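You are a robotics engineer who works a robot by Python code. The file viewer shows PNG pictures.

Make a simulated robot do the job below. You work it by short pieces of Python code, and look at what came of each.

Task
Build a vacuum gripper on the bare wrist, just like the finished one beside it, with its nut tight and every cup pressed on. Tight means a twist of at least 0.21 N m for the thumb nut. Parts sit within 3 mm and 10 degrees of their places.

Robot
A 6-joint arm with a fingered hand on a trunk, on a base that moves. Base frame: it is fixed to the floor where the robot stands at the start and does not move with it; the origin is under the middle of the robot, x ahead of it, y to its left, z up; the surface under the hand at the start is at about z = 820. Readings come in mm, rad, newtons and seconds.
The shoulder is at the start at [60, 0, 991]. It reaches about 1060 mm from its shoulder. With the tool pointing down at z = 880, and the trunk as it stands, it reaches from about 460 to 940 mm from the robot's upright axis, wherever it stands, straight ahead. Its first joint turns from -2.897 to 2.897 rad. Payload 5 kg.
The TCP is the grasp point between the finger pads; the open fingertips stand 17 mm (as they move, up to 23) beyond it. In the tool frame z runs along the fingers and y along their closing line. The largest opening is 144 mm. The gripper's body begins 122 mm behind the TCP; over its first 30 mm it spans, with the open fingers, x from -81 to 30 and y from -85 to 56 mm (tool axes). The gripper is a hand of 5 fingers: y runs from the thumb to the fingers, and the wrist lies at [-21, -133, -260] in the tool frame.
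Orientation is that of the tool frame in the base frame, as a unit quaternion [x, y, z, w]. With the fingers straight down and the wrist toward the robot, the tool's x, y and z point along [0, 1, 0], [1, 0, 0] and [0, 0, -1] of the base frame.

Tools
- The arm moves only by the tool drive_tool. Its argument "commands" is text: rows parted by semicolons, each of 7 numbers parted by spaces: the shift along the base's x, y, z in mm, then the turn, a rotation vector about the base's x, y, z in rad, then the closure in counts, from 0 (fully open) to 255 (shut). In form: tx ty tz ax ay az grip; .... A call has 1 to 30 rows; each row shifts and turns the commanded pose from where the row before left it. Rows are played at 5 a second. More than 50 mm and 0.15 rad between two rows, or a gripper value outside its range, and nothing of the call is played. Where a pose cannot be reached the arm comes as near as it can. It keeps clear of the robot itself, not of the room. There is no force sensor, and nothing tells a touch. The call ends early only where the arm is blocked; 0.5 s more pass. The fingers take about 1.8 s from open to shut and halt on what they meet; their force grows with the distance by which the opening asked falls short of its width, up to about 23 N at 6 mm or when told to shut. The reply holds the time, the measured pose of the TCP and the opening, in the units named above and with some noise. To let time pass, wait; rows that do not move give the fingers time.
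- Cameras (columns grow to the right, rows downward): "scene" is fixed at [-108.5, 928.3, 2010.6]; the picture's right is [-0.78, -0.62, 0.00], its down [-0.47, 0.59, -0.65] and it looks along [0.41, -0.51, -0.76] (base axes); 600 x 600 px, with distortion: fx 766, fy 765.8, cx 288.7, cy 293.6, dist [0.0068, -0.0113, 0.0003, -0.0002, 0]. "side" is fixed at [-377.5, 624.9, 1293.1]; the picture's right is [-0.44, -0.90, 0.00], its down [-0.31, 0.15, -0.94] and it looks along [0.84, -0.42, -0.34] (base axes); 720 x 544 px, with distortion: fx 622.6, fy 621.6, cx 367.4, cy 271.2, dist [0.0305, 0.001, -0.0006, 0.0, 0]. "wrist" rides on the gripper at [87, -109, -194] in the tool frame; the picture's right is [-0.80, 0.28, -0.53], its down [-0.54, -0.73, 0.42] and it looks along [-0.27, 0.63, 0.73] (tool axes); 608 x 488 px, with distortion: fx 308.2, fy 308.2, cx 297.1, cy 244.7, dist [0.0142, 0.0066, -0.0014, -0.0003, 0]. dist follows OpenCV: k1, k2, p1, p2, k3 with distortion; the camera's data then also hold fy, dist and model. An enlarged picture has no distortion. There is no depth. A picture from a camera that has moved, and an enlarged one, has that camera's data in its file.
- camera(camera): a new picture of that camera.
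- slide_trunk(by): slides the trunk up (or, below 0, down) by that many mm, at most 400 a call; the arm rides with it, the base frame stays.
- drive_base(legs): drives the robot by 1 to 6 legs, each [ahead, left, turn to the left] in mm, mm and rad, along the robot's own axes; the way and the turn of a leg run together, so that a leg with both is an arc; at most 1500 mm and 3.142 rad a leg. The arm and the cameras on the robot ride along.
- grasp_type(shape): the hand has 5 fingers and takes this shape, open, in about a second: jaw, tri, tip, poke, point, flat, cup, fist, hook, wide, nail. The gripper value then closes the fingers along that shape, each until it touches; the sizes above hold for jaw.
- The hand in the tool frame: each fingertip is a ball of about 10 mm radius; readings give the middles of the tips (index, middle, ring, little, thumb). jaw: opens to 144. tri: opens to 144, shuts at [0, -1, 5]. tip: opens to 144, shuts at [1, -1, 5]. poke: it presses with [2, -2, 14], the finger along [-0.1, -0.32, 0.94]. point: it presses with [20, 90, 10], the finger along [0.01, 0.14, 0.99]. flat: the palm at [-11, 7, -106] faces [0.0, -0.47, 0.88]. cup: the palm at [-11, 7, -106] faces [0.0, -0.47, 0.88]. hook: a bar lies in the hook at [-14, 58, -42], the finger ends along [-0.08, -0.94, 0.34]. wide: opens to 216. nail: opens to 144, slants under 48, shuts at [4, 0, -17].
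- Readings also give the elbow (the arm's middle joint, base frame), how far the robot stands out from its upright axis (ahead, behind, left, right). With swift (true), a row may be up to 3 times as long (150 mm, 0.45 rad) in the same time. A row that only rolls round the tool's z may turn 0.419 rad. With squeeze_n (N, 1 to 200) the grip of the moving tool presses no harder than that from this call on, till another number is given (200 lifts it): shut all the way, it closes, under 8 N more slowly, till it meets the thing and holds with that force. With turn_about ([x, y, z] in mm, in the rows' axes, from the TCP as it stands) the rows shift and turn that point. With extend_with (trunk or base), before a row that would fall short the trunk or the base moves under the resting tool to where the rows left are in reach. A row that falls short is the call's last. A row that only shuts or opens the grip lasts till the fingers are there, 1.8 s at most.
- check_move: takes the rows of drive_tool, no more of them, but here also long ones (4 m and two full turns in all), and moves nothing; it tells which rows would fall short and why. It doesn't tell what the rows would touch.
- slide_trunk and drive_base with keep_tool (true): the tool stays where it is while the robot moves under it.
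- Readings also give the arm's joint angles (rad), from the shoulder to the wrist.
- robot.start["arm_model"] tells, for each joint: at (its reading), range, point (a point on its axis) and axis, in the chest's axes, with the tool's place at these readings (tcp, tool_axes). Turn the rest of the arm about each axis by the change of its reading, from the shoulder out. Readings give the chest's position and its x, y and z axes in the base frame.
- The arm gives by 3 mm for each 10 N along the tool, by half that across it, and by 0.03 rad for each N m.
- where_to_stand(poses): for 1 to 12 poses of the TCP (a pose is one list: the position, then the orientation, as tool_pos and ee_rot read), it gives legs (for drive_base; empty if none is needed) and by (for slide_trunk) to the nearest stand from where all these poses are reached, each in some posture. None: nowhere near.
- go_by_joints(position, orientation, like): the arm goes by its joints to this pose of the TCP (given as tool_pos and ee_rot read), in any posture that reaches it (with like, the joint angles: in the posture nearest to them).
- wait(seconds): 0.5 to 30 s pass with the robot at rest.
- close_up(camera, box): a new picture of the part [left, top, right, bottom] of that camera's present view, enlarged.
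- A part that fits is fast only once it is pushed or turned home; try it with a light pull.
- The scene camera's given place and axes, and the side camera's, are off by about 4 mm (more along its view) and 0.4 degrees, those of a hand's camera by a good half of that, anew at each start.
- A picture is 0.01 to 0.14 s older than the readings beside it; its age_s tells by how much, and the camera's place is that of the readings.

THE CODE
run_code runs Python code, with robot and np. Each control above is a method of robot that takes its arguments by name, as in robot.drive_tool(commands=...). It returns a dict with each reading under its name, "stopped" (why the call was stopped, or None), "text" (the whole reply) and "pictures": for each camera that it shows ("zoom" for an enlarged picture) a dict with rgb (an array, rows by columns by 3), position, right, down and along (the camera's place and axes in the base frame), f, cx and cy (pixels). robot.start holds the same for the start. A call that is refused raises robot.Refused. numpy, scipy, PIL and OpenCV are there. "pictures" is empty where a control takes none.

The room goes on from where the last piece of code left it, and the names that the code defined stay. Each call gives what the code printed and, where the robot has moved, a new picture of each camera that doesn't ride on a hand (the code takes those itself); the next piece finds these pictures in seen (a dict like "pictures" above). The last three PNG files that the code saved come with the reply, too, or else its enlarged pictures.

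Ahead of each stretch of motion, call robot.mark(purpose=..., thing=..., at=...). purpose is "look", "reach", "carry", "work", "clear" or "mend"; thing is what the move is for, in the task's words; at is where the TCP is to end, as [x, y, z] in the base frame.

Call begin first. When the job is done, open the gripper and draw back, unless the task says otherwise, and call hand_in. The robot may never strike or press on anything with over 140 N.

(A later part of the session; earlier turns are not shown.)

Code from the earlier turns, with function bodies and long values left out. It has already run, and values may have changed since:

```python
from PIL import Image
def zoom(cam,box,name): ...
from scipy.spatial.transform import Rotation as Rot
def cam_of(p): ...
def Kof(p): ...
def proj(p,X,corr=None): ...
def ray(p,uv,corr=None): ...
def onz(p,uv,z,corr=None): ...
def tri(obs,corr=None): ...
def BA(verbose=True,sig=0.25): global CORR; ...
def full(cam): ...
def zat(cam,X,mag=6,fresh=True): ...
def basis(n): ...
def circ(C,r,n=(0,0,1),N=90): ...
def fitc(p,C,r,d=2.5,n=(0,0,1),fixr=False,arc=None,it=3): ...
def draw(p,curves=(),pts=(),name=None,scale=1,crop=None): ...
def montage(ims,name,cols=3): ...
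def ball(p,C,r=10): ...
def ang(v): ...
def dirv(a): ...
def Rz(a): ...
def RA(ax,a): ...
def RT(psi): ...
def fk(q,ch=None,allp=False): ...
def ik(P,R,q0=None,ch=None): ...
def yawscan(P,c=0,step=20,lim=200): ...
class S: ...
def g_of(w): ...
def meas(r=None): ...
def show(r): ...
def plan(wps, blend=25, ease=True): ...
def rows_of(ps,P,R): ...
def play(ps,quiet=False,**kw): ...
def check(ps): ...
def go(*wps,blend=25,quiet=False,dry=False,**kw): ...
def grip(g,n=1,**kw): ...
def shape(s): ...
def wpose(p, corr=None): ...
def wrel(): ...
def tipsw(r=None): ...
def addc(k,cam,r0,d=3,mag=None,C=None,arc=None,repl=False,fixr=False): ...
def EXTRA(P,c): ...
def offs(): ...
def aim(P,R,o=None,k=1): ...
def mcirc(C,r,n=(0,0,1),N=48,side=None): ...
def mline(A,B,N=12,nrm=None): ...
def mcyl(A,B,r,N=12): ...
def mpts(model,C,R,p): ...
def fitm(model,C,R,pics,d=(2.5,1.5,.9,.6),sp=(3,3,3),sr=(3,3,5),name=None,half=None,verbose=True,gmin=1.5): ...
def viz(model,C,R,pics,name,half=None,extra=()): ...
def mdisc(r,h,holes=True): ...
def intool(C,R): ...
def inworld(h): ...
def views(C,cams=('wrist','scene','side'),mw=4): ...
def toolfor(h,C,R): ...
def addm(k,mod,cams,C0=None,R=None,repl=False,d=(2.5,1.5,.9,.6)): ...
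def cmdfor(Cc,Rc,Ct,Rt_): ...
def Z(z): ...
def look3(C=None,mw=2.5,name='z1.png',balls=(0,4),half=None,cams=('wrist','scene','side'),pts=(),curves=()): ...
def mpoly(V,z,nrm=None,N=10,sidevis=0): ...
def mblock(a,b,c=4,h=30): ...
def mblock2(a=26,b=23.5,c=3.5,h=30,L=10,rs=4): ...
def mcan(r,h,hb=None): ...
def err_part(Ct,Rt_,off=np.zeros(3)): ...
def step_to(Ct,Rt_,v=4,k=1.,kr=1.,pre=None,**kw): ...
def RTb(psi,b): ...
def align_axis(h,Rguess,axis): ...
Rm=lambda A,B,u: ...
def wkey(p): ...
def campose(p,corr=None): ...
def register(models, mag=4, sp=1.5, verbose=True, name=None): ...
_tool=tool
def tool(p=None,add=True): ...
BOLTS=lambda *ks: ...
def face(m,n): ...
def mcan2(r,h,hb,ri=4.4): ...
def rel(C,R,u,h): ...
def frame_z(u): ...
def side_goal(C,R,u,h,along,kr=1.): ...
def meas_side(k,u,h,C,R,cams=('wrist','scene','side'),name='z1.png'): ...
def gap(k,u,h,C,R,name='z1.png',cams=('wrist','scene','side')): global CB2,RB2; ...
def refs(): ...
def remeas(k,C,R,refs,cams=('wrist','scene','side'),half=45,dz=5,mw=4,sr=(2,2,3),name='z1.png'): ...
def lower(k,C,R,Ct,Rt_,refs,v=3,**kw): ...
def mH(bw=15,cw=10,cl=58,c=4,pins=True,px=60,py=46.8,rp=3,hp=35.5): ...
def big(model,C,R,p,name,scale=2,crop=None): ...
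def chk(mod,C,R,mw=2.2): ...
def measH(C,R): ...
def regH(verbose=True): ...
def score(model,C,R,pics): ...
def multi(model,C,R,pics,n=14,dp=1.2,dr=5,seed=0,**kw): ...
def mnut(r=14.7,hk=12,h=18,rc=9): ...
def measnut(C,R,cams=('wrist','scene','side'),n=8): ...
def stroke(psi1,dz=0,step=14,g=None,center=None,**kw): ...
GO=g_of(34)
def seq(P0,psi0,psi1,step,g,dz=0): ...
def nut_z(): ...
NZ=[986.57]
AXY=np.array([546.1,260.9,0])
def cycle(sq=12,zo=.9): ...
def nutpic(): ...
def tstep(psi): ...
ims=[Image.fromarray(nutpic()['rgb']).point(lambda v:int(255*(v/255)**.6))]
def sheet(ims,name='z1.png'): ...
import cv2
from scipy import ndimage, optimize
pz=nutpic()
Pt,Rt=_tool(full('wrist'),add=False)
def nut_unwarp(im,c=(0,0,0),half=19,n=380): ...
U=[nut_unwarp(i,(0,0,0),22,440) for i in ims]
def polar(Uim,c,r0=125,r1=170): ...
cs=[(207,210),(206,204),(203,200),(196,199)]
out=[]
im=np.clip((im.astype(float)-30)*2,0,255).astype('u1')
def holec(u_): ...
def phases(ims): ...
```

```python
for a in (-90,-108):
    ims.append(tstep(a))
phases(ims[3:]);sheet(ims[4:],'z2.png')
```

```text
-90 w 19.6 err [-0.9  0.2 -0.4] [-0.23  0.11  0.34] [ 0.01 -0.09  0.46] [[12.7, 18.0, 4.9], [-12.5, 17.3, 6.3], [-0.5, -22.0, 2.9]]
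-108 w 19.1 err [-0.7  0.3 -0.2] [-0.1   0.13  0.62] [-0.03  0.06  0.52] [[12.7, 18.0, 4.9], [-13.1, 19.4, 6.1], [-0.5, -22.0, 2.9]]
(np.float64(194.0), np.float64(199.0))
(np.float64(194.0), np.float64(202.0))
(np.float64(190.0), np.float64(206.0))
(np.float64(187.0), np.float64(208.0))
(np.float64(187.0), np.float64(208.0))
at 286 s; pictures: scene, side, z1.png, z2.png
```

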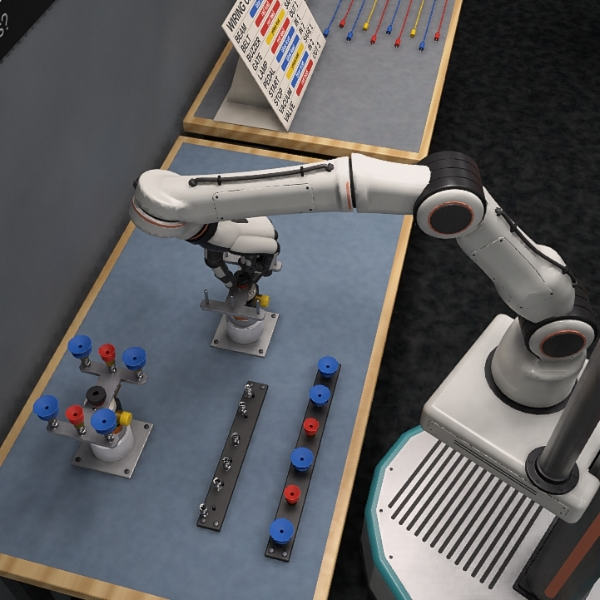

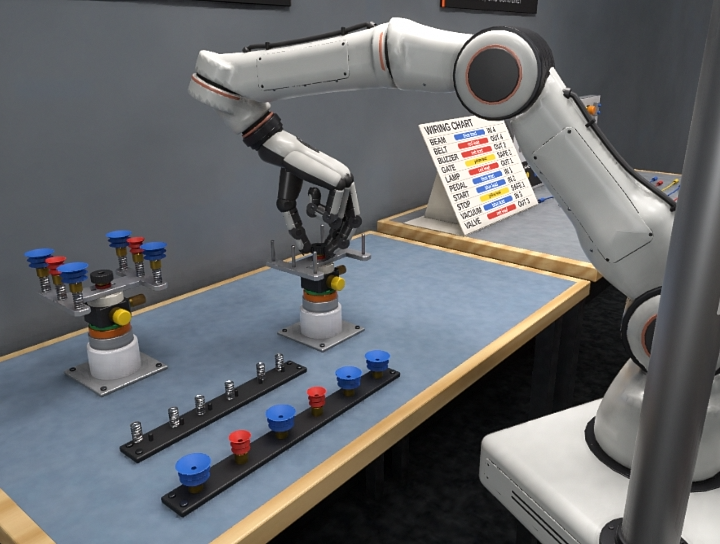

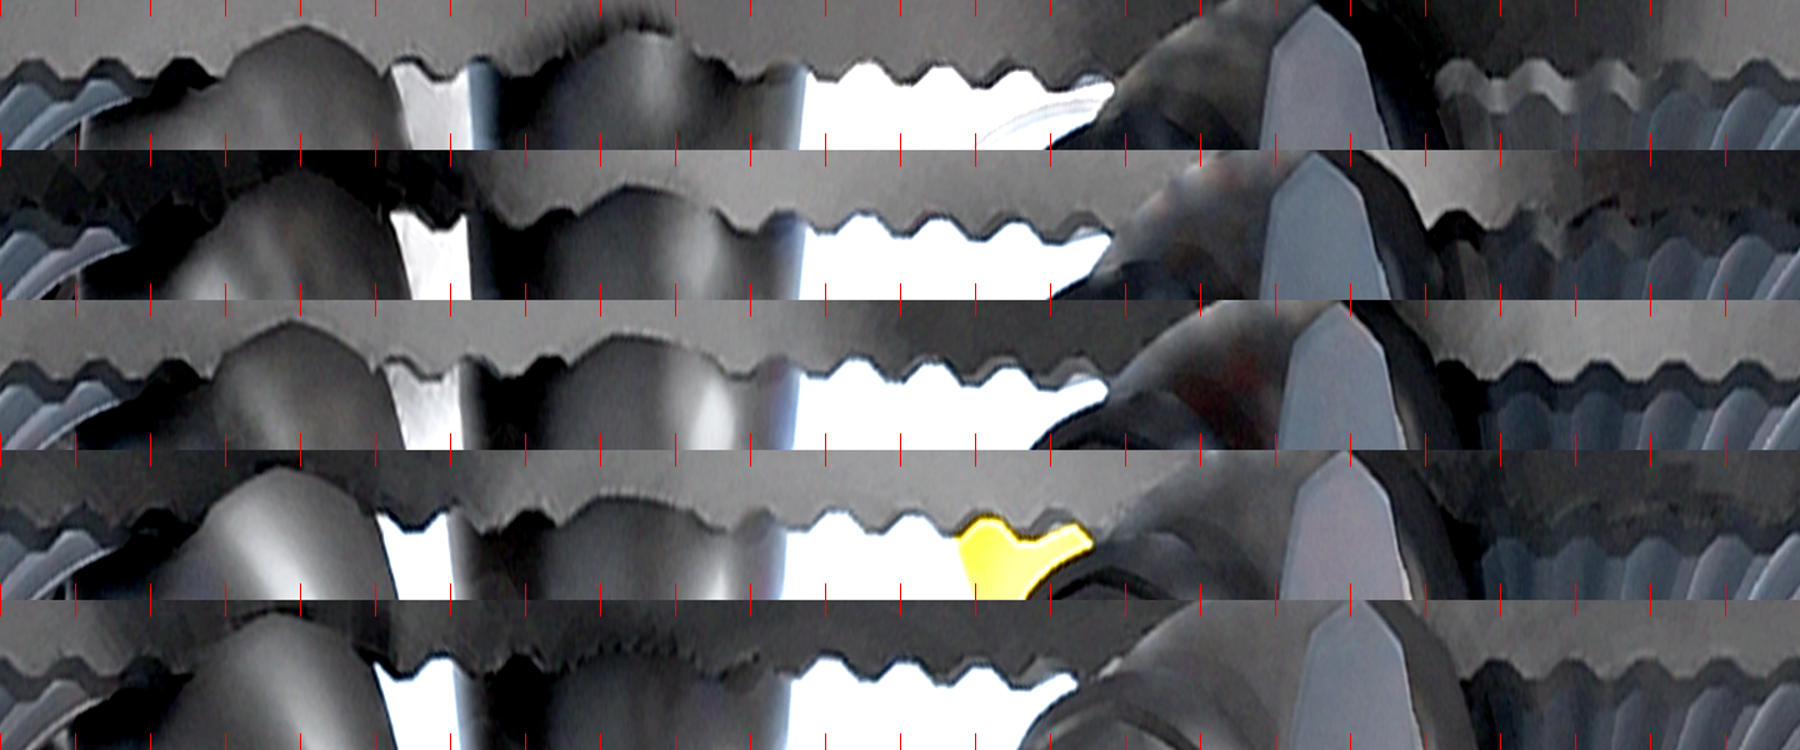

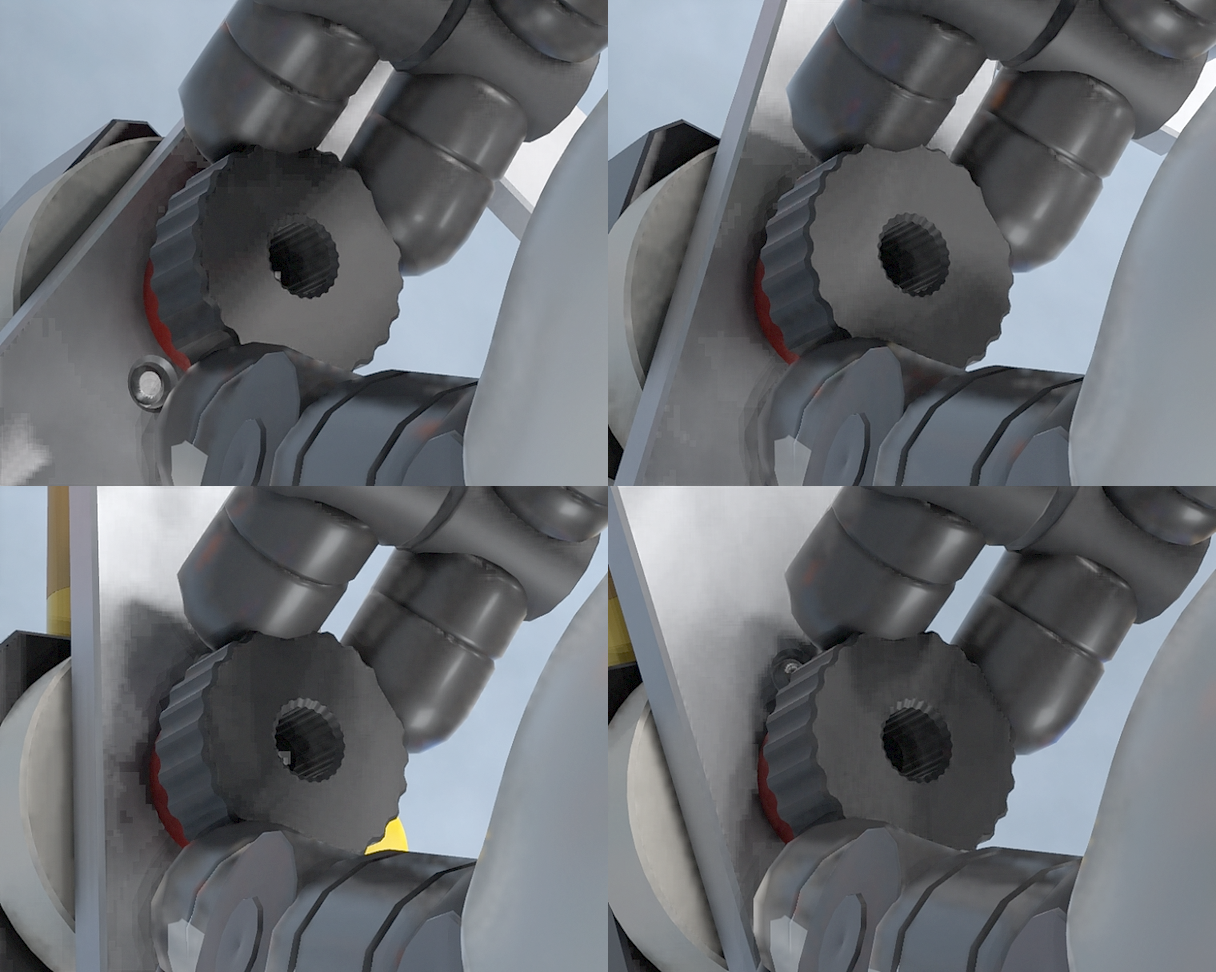

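```python
P2=S.P.copy()
robot.mark(purpose='reach',thing='thumb nut',at=[float(v) for v in P2])
play([(P2,RT(-108),GO)]*1,quiet=True);print('released: yaw err',np.degrees(Rot.from_matrix(meas()[1]@S.R.T).as_rotvec()),np.degrees(offs()[1]))
rows=[(P2+Z(9),RT(-102),GO)]+[(P2+Z(9),RT(a),GO) for a in np.linspace(-102,76,9)[1:]]+[(P2+Z(0.5),RT(84),GO)]
play(rows,quiet=True);nut_z();print(meas()[0]-S.P,offs(),NZ[-3:])
```

```text
released: yaw err [0.04 0.23 0.17] [-0.01  0.08  0.21]
nut [ -0.33   0.1  981.68]
[ 2.  -0.8  0.3] (array([ 1.18, -1.78,  0.57]), array([-0.,  0.,  0.])) [np.float64(982.8730357343242), np.float64(982.1859937343946), np.float64(981.6758746250862)]
at 291 s; pictures: scene, side, z1.png
```

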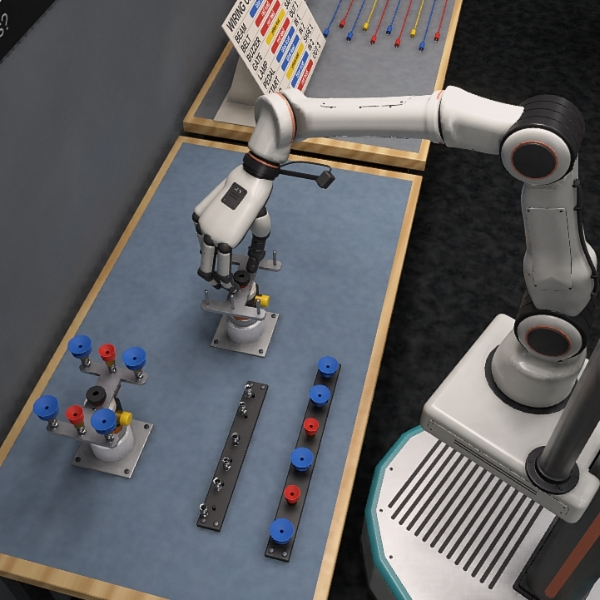

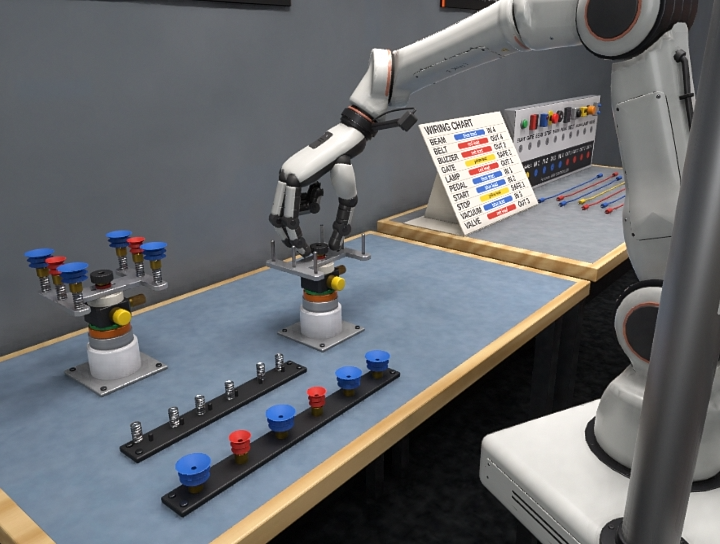

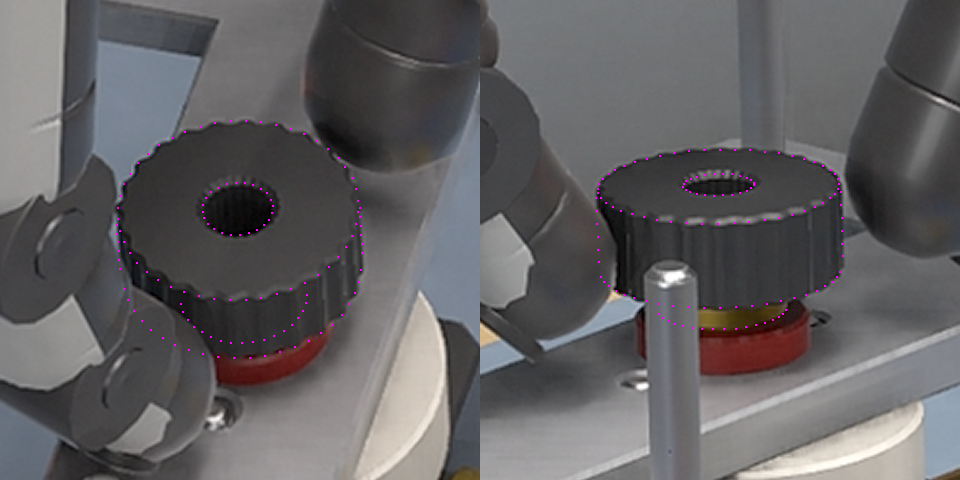

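```python
P=AXY+Z(981.0)
robot.mark(purpose='work',thing='thumb nut',at=[float(v) for v in P])
play([(P,RT(84),255)]*3,squeeze_n=200,quiet=True);r=S.last
print('w',r['grip_width'],meas()[0]-S.P,r['fingertips'],np.degrees(offs()[1]))
ims=[Image.fromarray(nutpic()['rgb']).point(lambda v:int(255*(v/255)**.6))]
for a in (72,60,48,36):
    ims.append(tstep(a))
phases(ims);sheet(ims[1:],'z2.png')
```

```text
w 20.5 [ 1.4 -0.8  0.4] [[13.2, 20.2, 5.6], [-12.1, 18.2, 5.4], [-34.3, -10.4, -80.5], [-51.3, -11.2, -89.2], [-0.4, -23.5, 3.8]] [-0.05  0.22  0.09]
72 w 18.3 err [ 0.7  0.6 -0.6] [-0.08  0.24  0.05] [-0.17  0.25  0.12] [[12.7, 17.7, 6.5], [-12.7, 16.5, 5.4], [-4.7, -21.5, 4.0]]
60 w 17.0 err [ 0.6  0.5 -0.5] [-0.05  0.25  0.71] [-0.09  0.32  0.77] [[12.7, 17.7, 6.5], [-12.7, 16.5, 5.4], [-4.7, -22.1, 3.8]]
48 w 17.7 err [ 0.7  0.1 -0.8] [ 0.21 -0.08  0.78] [ 0.19 -0.02  0.79] [[12.7, 17.7, 6.5], [-12.7, 16.5, 5.4], [-3.7, -22.3, 3.4]]
36 w 16.8 err [ 1.3 -1.3 -0.2] [0.21 0.15 0.51] [0.1  0.19 0.54] [[11.8, 18.6, 5.4], [-12.9, 15.4, 4.7], [-2.9, -23.1, 4.2]]
(np.float64(210.0), np.float64(211.0))
(np.float64(195.0), np.float64(208.0))
(np.float64(193.0), np.float64(207.0))
(np.float64(195.0), np.float64(207.0))
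(np.float64(204.0), np.float64(199.0))
at 297 s; pictures: scene, side, z1.png, z2.png
```

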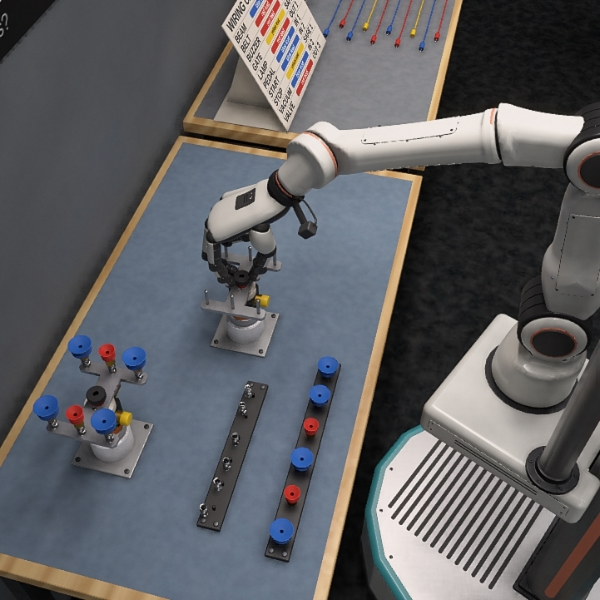

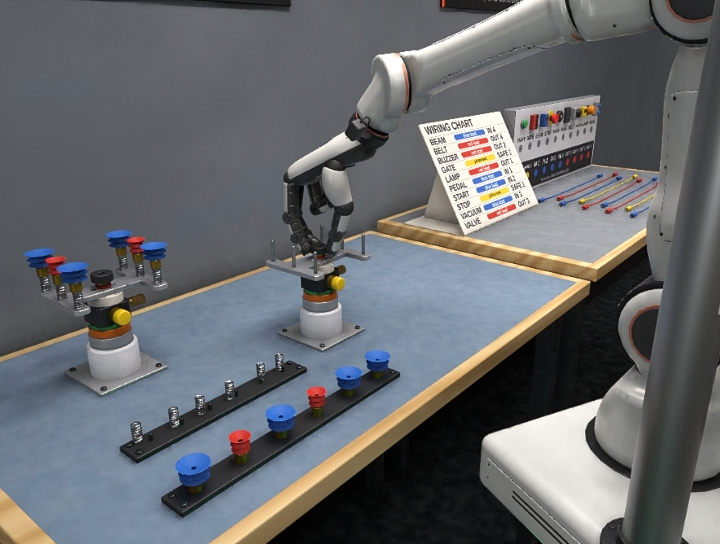

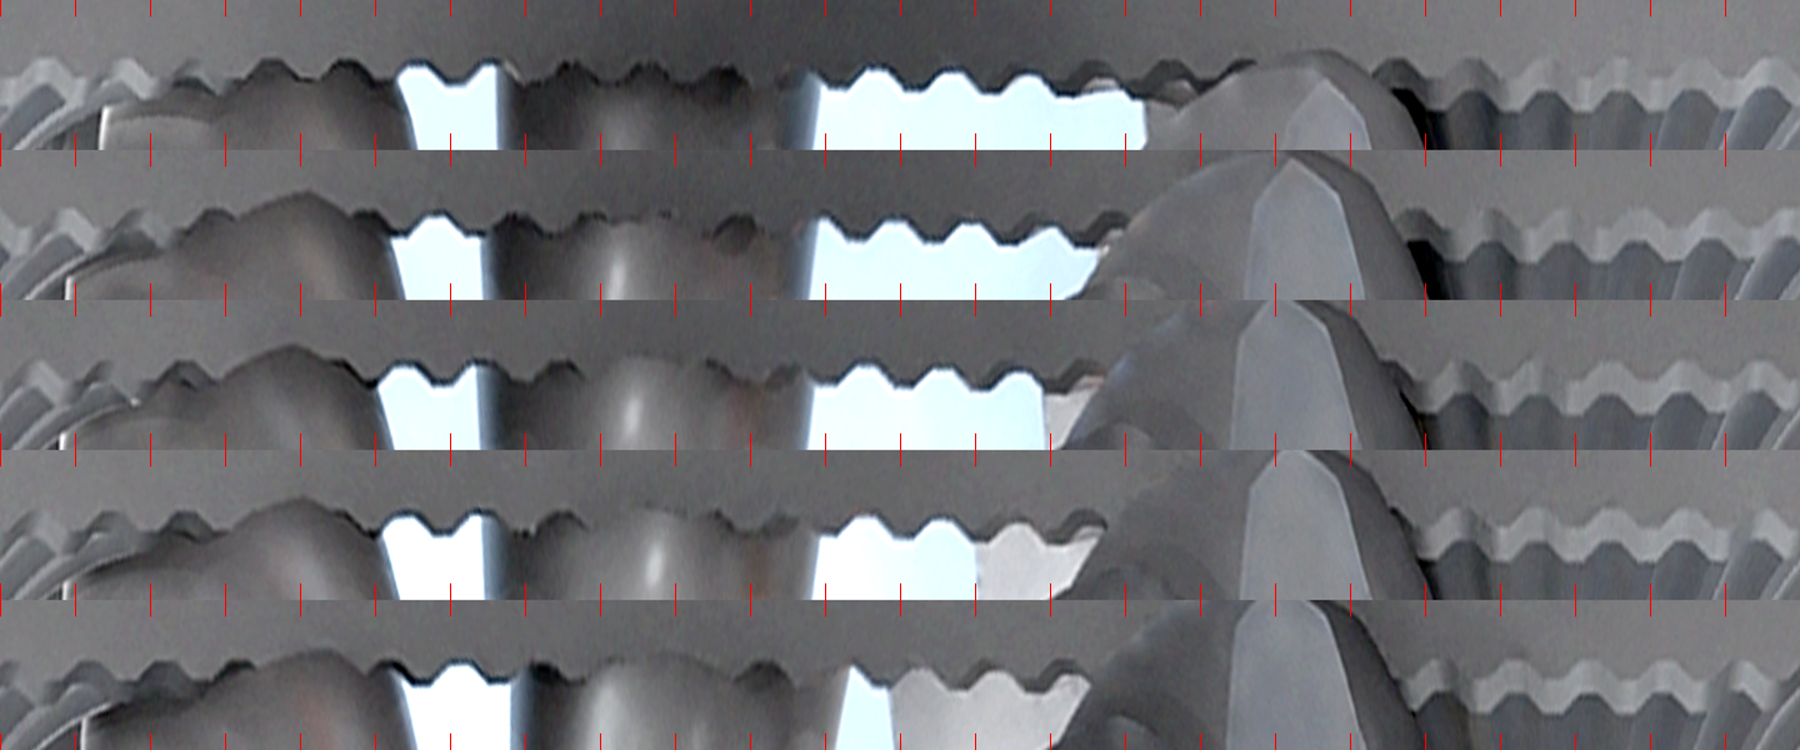

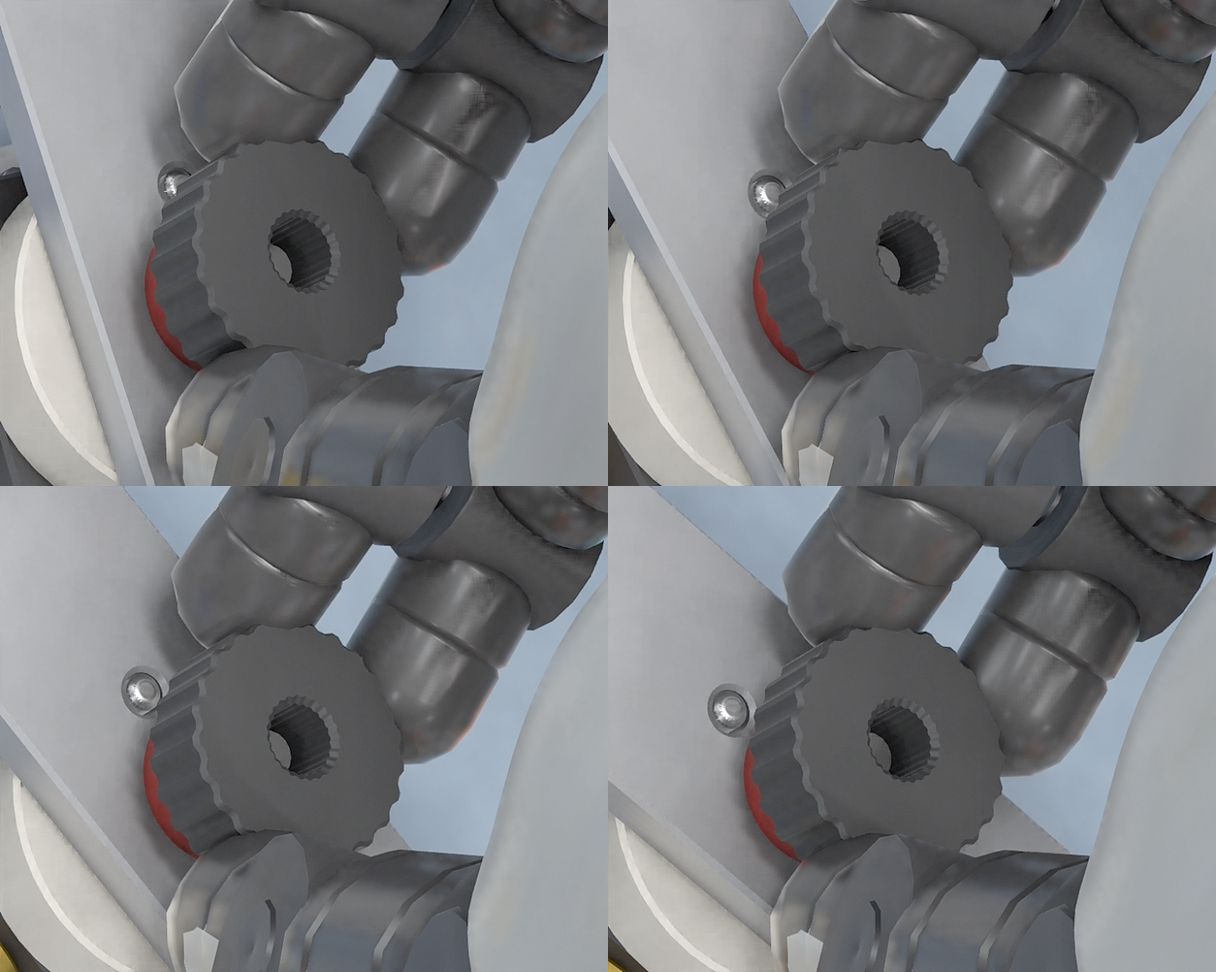

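```python
for P_,R_,g_,r in S.log[-42:]:
    Pm,Rm_=meas(r)
    print(r['t'],'psi %.0f'%ang(R_[:,1]),'g %.0f'%g_,'yawerr %.2f'%np.degrees(Rot.from_matrix(Rm_@R_.T).as_rotvec())[2],'thumbx',r['fingertips'][4][0],'idx',r['fingertips'][0][0],'mid',r['fingertips'][1][0],'w',r['grip_width'])
```

```text
200.1 psi 70 g 255 yawerr -0.51 thumbx 0.0 idx 11.1 mid -11.7 w 19.5
201.3 psi 70 g 255 yawerr -0.39 thumbx 0.5 idx 11.1 mid -11.7 w 19.3
204.7 psi -38 g 255 yawerr -0.30 thumbx -1.1 idx 12.7 mid -12.5 w 18.7
208.6 psi 84 g 195 yawerr 0.04 thumbx -0.4 idx 13.6 mid -12.1 w 33.7
212.8 psi -100 g 255 yawerr -0.10 thumbx -1.3 idx 12.3 mid -12.9 w 22.0
217.0 psi 84 g 195 yawerr 0.16 thumbx 0.4 idx 12.2 mid -12.3 w 34.6
221.2 psi -100 g 255 yawerr -0.21 thumbx -1.7 idx 12.2 mid -12.6 w 22.9
225.4 psi 84 g 195 yawerr 0.04 thumbx -0.2 idx 12.1 mid -12.1 w 34.5
229.7 psi -100 g 255 yawerr -0.10 thumbx -2.4 idx 11.9 mid -12.9 w 21.3
233.9 psi 84 g 195 yawerr 0.04 thumbx 0.0 idx 12.6 mid -11.3 w 33.8
238.2 psi -100 g 255 yawerr 0.02 thumbx -3.9 idx 12.7 mid -12.1 w 18.9
242.5 psi 84 g 195 yawerr 0.16 thumbx 0.0 idx 12.8 mid -12.2 w 33.9
246.7 psi -100 g 255 yawerr -0.10 thumbx -2.6 idx 11.6 mid -13.5 w 22.1
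250.9 psi 84 g 195 yawerr 0.27 thumbx 0.4 idx 12.3 mid -12.0 w 32.7
255.5 psi -100 g 255 yawerr 0.13 thumbx -1.1 idx 12.0 mid -12.8 w 20.0
259.8 psi 84 g 195 yawerr 0.04 thumbx -0.2 idx 11.6 mid -13.5 w 34.0
261.3 psi 84 g 255 yawerr 0.04 thumbx 0.6 idx 12.7 mid -12.0 w 20.3
262.6 psi 54 g 255 yawerr -0.11 thumbx 0.6 idx 13.2 mid -12.0 w 18.7
263.9 psi 24 g 255 yawerr 0.08 thumbx 0.6 idx 13.2 mid -11.9 w 18.6
264.5 psi 20 g 255 yawerr -0.05 thumbx 0.6 idx 11.3 mid -11.9 w 18.6
265.7 psi -2 g 255 yawerr 0.06 thumbx -1.1 idx 11.3 mid -12.9 w 18.4
266.9 psi -24 g 255 yawerr 0.01 thumbx 0.7 idx 11.3 mid -12.9 w 18.4
268.3 psi -46 g 255 yawerr -0.31 thumbx 0.7 idx 11.3 mid -12.9 w 18.3
269.3 psi -68 g 255 yawerr 0.26 thumbx -1.2 idx 11.3 mid -12.9 w 18.2
270.6 psi -90 g 255 yawerr -0.11 thumbx -1.2 idx 11.3 mid -13.7 w 18.6
271.5 psi -106 g 255 yawerr -0.10 thumbx -1.2 idx 11.3 mid -13.3 w 18.8
275.9 psi 84 g 195 yawerr 0.04 thumbx -0.2 idx 11.4 mid -11.6 w 34.9
277.4 psi 84 g 255 yawerr -0.07 thumbx -0.1 idx 11.7 mid -12.8 w 20.7
279.0 psi 47 g 255 yawerr -0.07 thumbx -1.4 idx 13.2 mid -12.8 w 19.8
280.3 psi 10 g 255 yawerr 0.14 thumbx -1.4 idx 12.3 mid -12.2 w 19.5
281.7 psi -27 g 255 yawerr 0.18 thumbx -1.9 idx 12.7 mid -11.9 w 19.6
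282.9 psi -49 g 255 yawerr 0.33 thumbx -2.5 idx 12.7 mid -12.5 w 19.6
284.1 psi -71 g 255 yawerr 0.45 thumbx -0.9 idx 12.7 mid -12.5 w 19.6
285.2 psi -90 g 255 yawerr 0.34 thumbx -0.5 idx 12.7 mid -12.5 w 19.6
286.2 psi -108 g 255 yawerr 0.62 thumbx -0.5 idx 12.7 mid -13.1 w 19.1
287.7 psi -108 g 195 yawerr 0.17 thumbx 0.2 idx 11.8 mid -13.6 w 35.4
291.1 psi 84 g 195 yawerr 0.04 thumbx 0.2 idx 11.8 mid -12.4 w 34.9
292.2 psi 84 g 255 yawerr 0.04 thumbx -0.4 idx 13.2 mid -12.1 w 20.5
293.4 psi 72 g 255 yawerr 0.05 thumbx -4.7 idx 12.7 mid -12.7 w 18.3
294.5 psi 60 g 255 yawerr 0.71 thumbx -4.7 idx 12.7 mid -12.7 w 17.0
295.6 psi 48 g 255 yawerr 0.78 thumbx -3.7 idx 12.7 mid -12.7 w 17.7
296.7 psi 36 g 255 yawerr 0.51 thumbx -2.9 idx 11.8 mid -12.9 w 16.8
at 297 s; pictures: none, as the robot has not moved
```

```python
for a in (24,12,0):
    ims.append(tstep(a))
phases(ims[4:]);sheet(ims[4:],'z2.png')
```

```text
24 w 16.4 err [ 2.3 -3.4  0.7] [ 0.19 -0.12  0.65] [ 0.21 -0.11  0.65] [[11.8, 18.6, 5.4], [-13.8, 14.4, 4.7], [-3.5, -21.8, 3.8]]
12 w 16.3 err [ 0.6 -3.   1.3] [ 0.27 -0.22  0.91] [ 0.11 -0.03  0.96] [[14.1, 18.1, 5.3], [-13.8, 14.4, 4.7], [-5.5, -21.3, 4.1]]
0 w 15.6 err [ 0.3 -2.5  1.3] [0.08 0.08 0.65] [0.04 0.07 0.67] [[12.9, 18.4, 6.3], [-13.8, 14.4, 4.7], [-7.0, -22.0, 2.5]]
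(np.float64(204.0), np.float64(199.0))
(np.float64(219.0), np.float64(195.0))
(np.float64(219.0), np.float64(196.0))
(np.float64(212.0), np.float64(192.0))
at 299 s; pictures: scene, side, z1.png, z2.png
```

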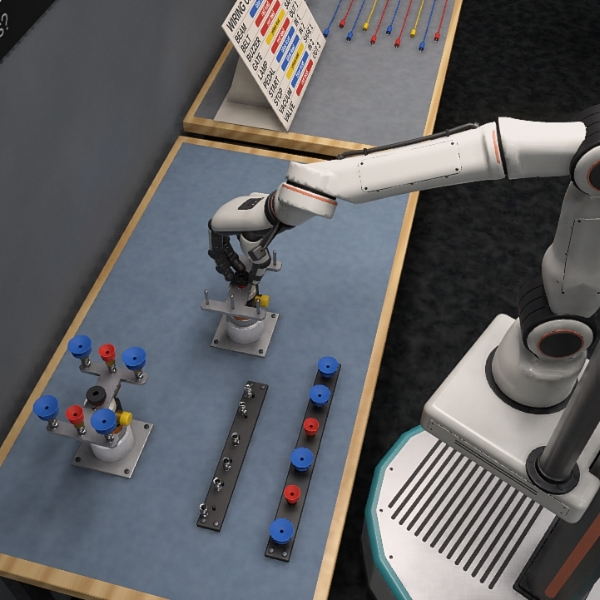

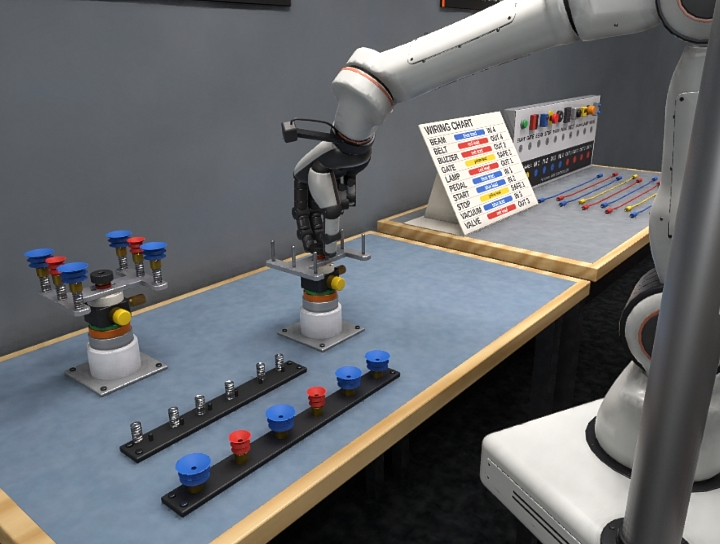

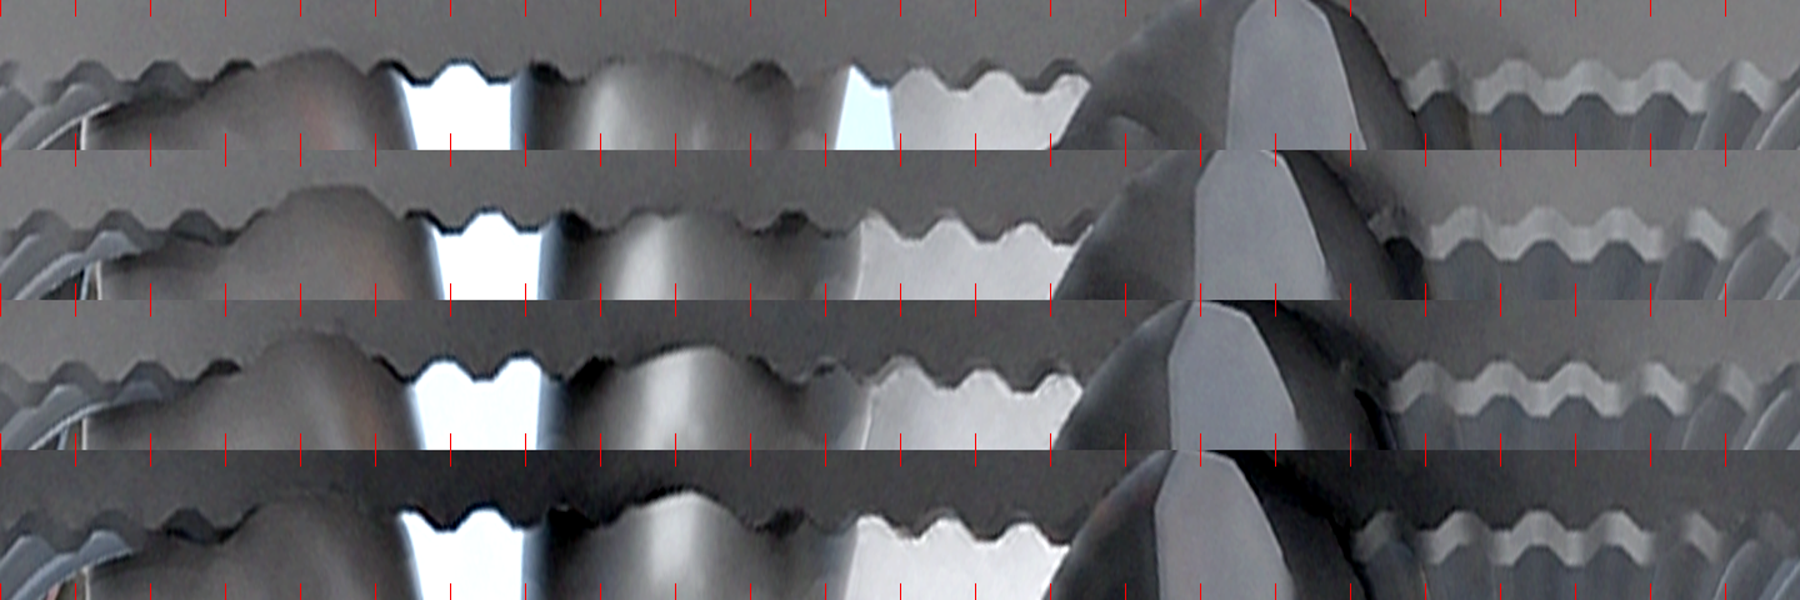

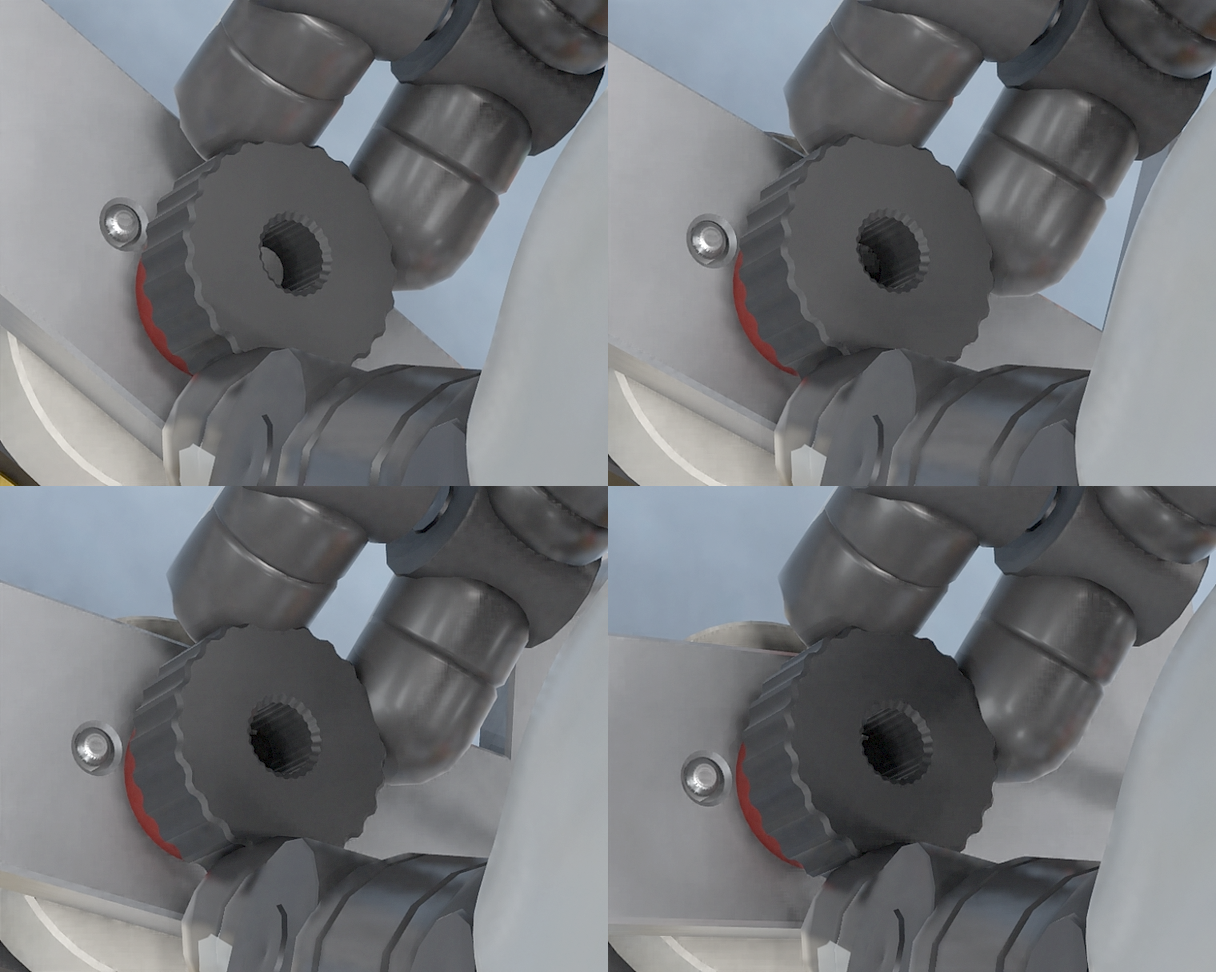

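```python
a=robot.close_up(camera='side',box=[115,340,315,470])['pictures']['zoom']
b=robot.close_up(camera='scene',box=[160,375,310,535])['pictures']['zoom']
c=robot.close_up(camera='side',box=[15,220,175,330])['pictures']['zoom']
Image.fromarray(a['rgb']).resize((1200,780)).save('z1.png');Image.fromarray(b['rgb']).resize((900,960)).save('z2.png');Image.fromarray(c['rgb']).resize((1280,880)).save('z3.png')
```

```text
at 299 s; pictures: z1.png, z2.png, z3.png
```

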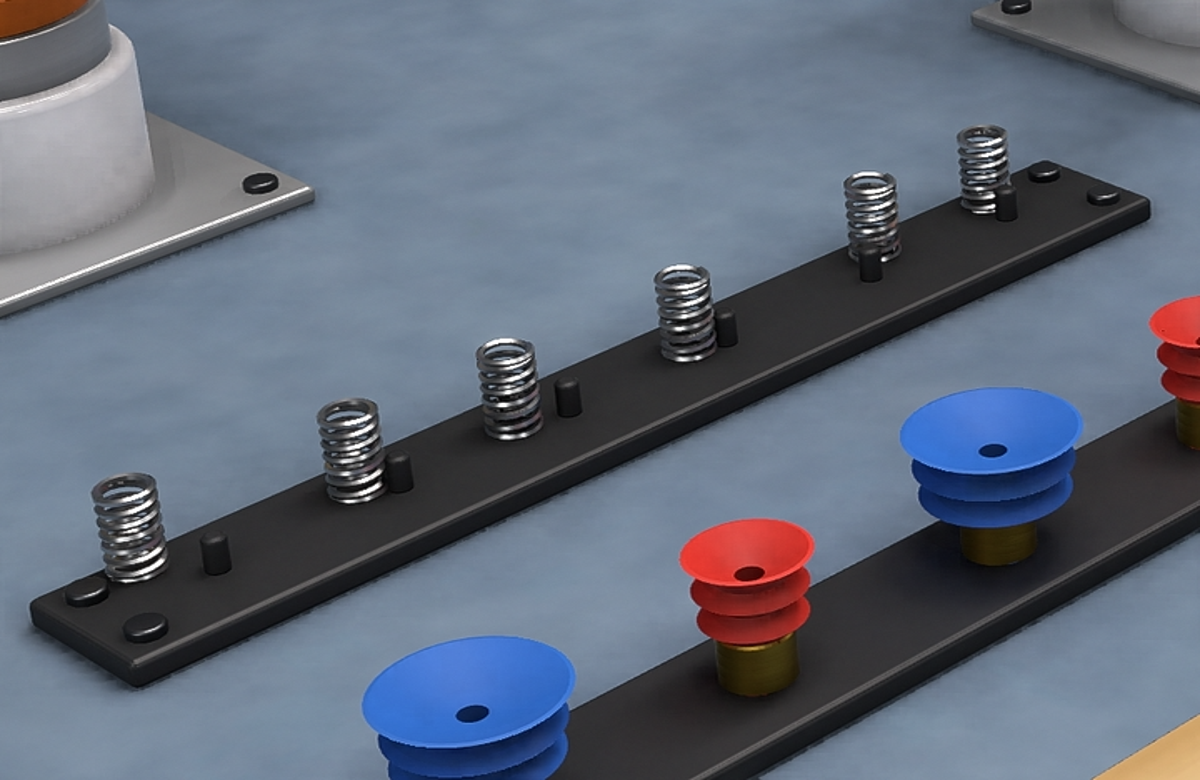

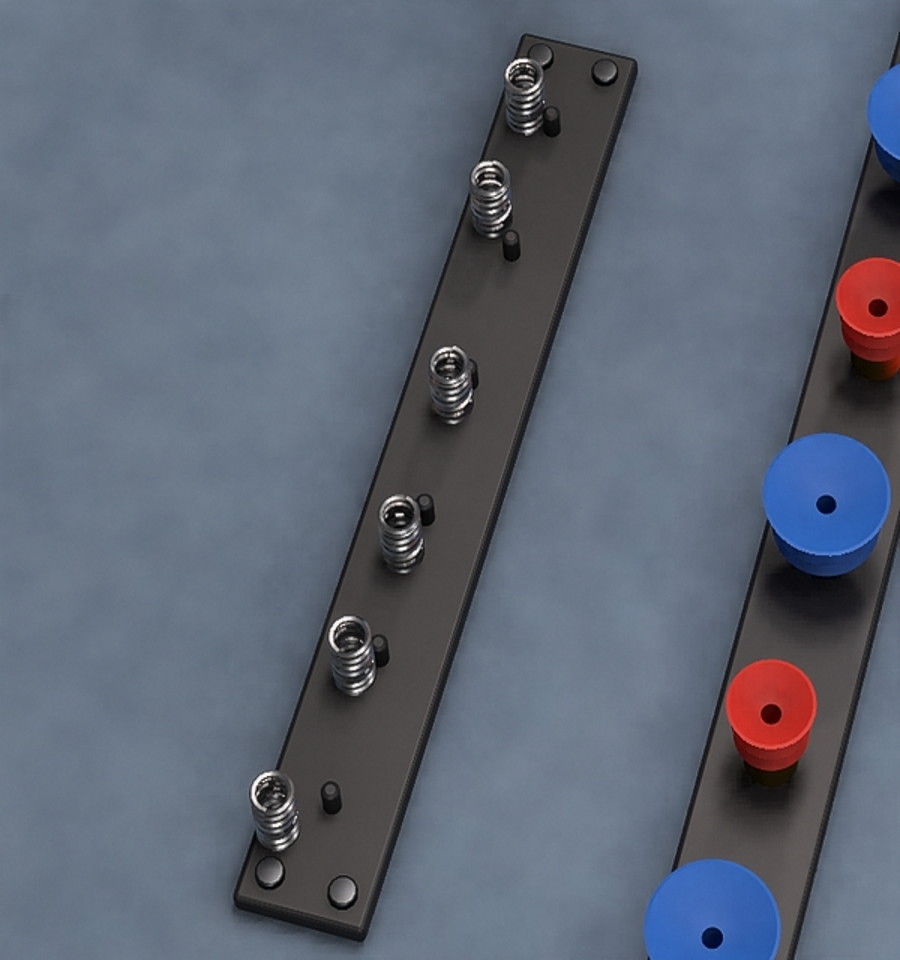

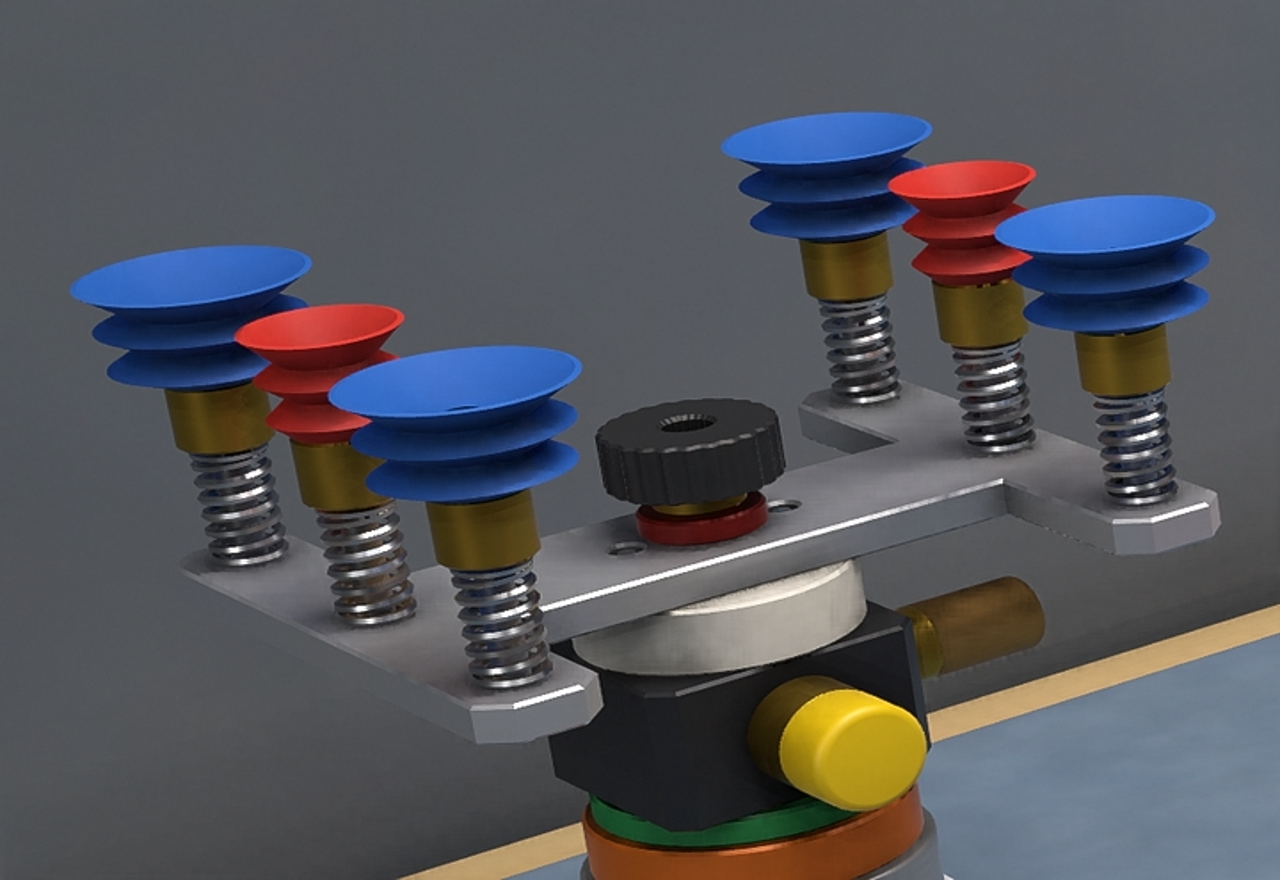

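```python
def px(p,uv,size): 
    H,W=p['rgb'].shape[:2];return ((uv[0]+.5)*W/size[0]-.5,(uv[1]+.5)*H/size[1]-.5)
sa=[(125,487),(349,411),(506,351),(682,276),(871,182),(982,135)];sb=[(272,790),(349,635),(398,513),(449,365),(489,179),(523,77)]
pa=[(215,540),(398,459),(567,385),(726,316),(870,253),(1005,192)];pb=[(330,790),(379,643),(424,502),(469,367),(511,238),(551,114)]
SPR=[];PEG=[]
for u,v in zip(sa,sb):
    X,e=tri([(a,px(a,u,(1200,780))),(b,px(b,v,(900,960)))]);print('spring',X,e);SPR.append(X)
for u,v in zip(pa,pb):
    X,e=tri([(a,px(a,u,(1200,780))),(b,px(b,v,(900,960)))]);print('peg',X,e);PEG.append(X)
for u,v in [((33,603),(237,897)),((135,662),(364,931)),((1148,200),(636,61))]:
    print('rack',tri([(a,px(a,u,(1200,780))),(b,px(b,v,(900,960)))]))
ims=[]
for X in SPR[:3]:
    for cam in('scene','side'):
        p=zat(cam,X-Z(10),6);u,v=proj(p,X-Z(10))[0];sc=p['f']/np.linalg.norm(X-campose(p)[1]);h=18*sc
        ims.append(Image.fromarray(p['rgb']).transform((500,500),Image.EXTENT,(u-h,v-h,u+h,v+h),Image.BICUBIC))
montage([ims[i] for i in(0,2,4,1,3,5)],'z1.png')
```

```text
spring [346.72 589.06 851.16] [0.08, 0.08]
spring [360.3  541.62 851.11] [0.14, 0.14]
spring [374.11 505.05 850.98] [0.06, 0.06]
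spring [393.3  460.49 851.59] [0.13, 0.13]
spring [425.13 405.63 851.31] [0.32, 0.32]
spring [440.29 371.98 851.4 ] [0.23, 0.23]
peg [339.71 573.99 835.76] [0.01, 0.01]
peg [357.71 533.1  836.22] [0.04, 0.04]
peg [376.55 492.18 835.9 ] [0.03, 0.03]
peg [394.83 450.85 835.86] [0.09, 0.09]
peg [413.31 410.12 835.72] [0.09, 0.09]
peg [431.65 369.41 836.25] [0.0, 0.0]
rack (array([342.96, 610.65, 827.11]), [0.07, 0.07])
rack (array([307.81, 595.02, 828.35]), [0.21, 0.21])
rack (array([426.74, 333.14, 827.19]), [0.09, 0.09])
at 299 s; pictures: z1.png
```

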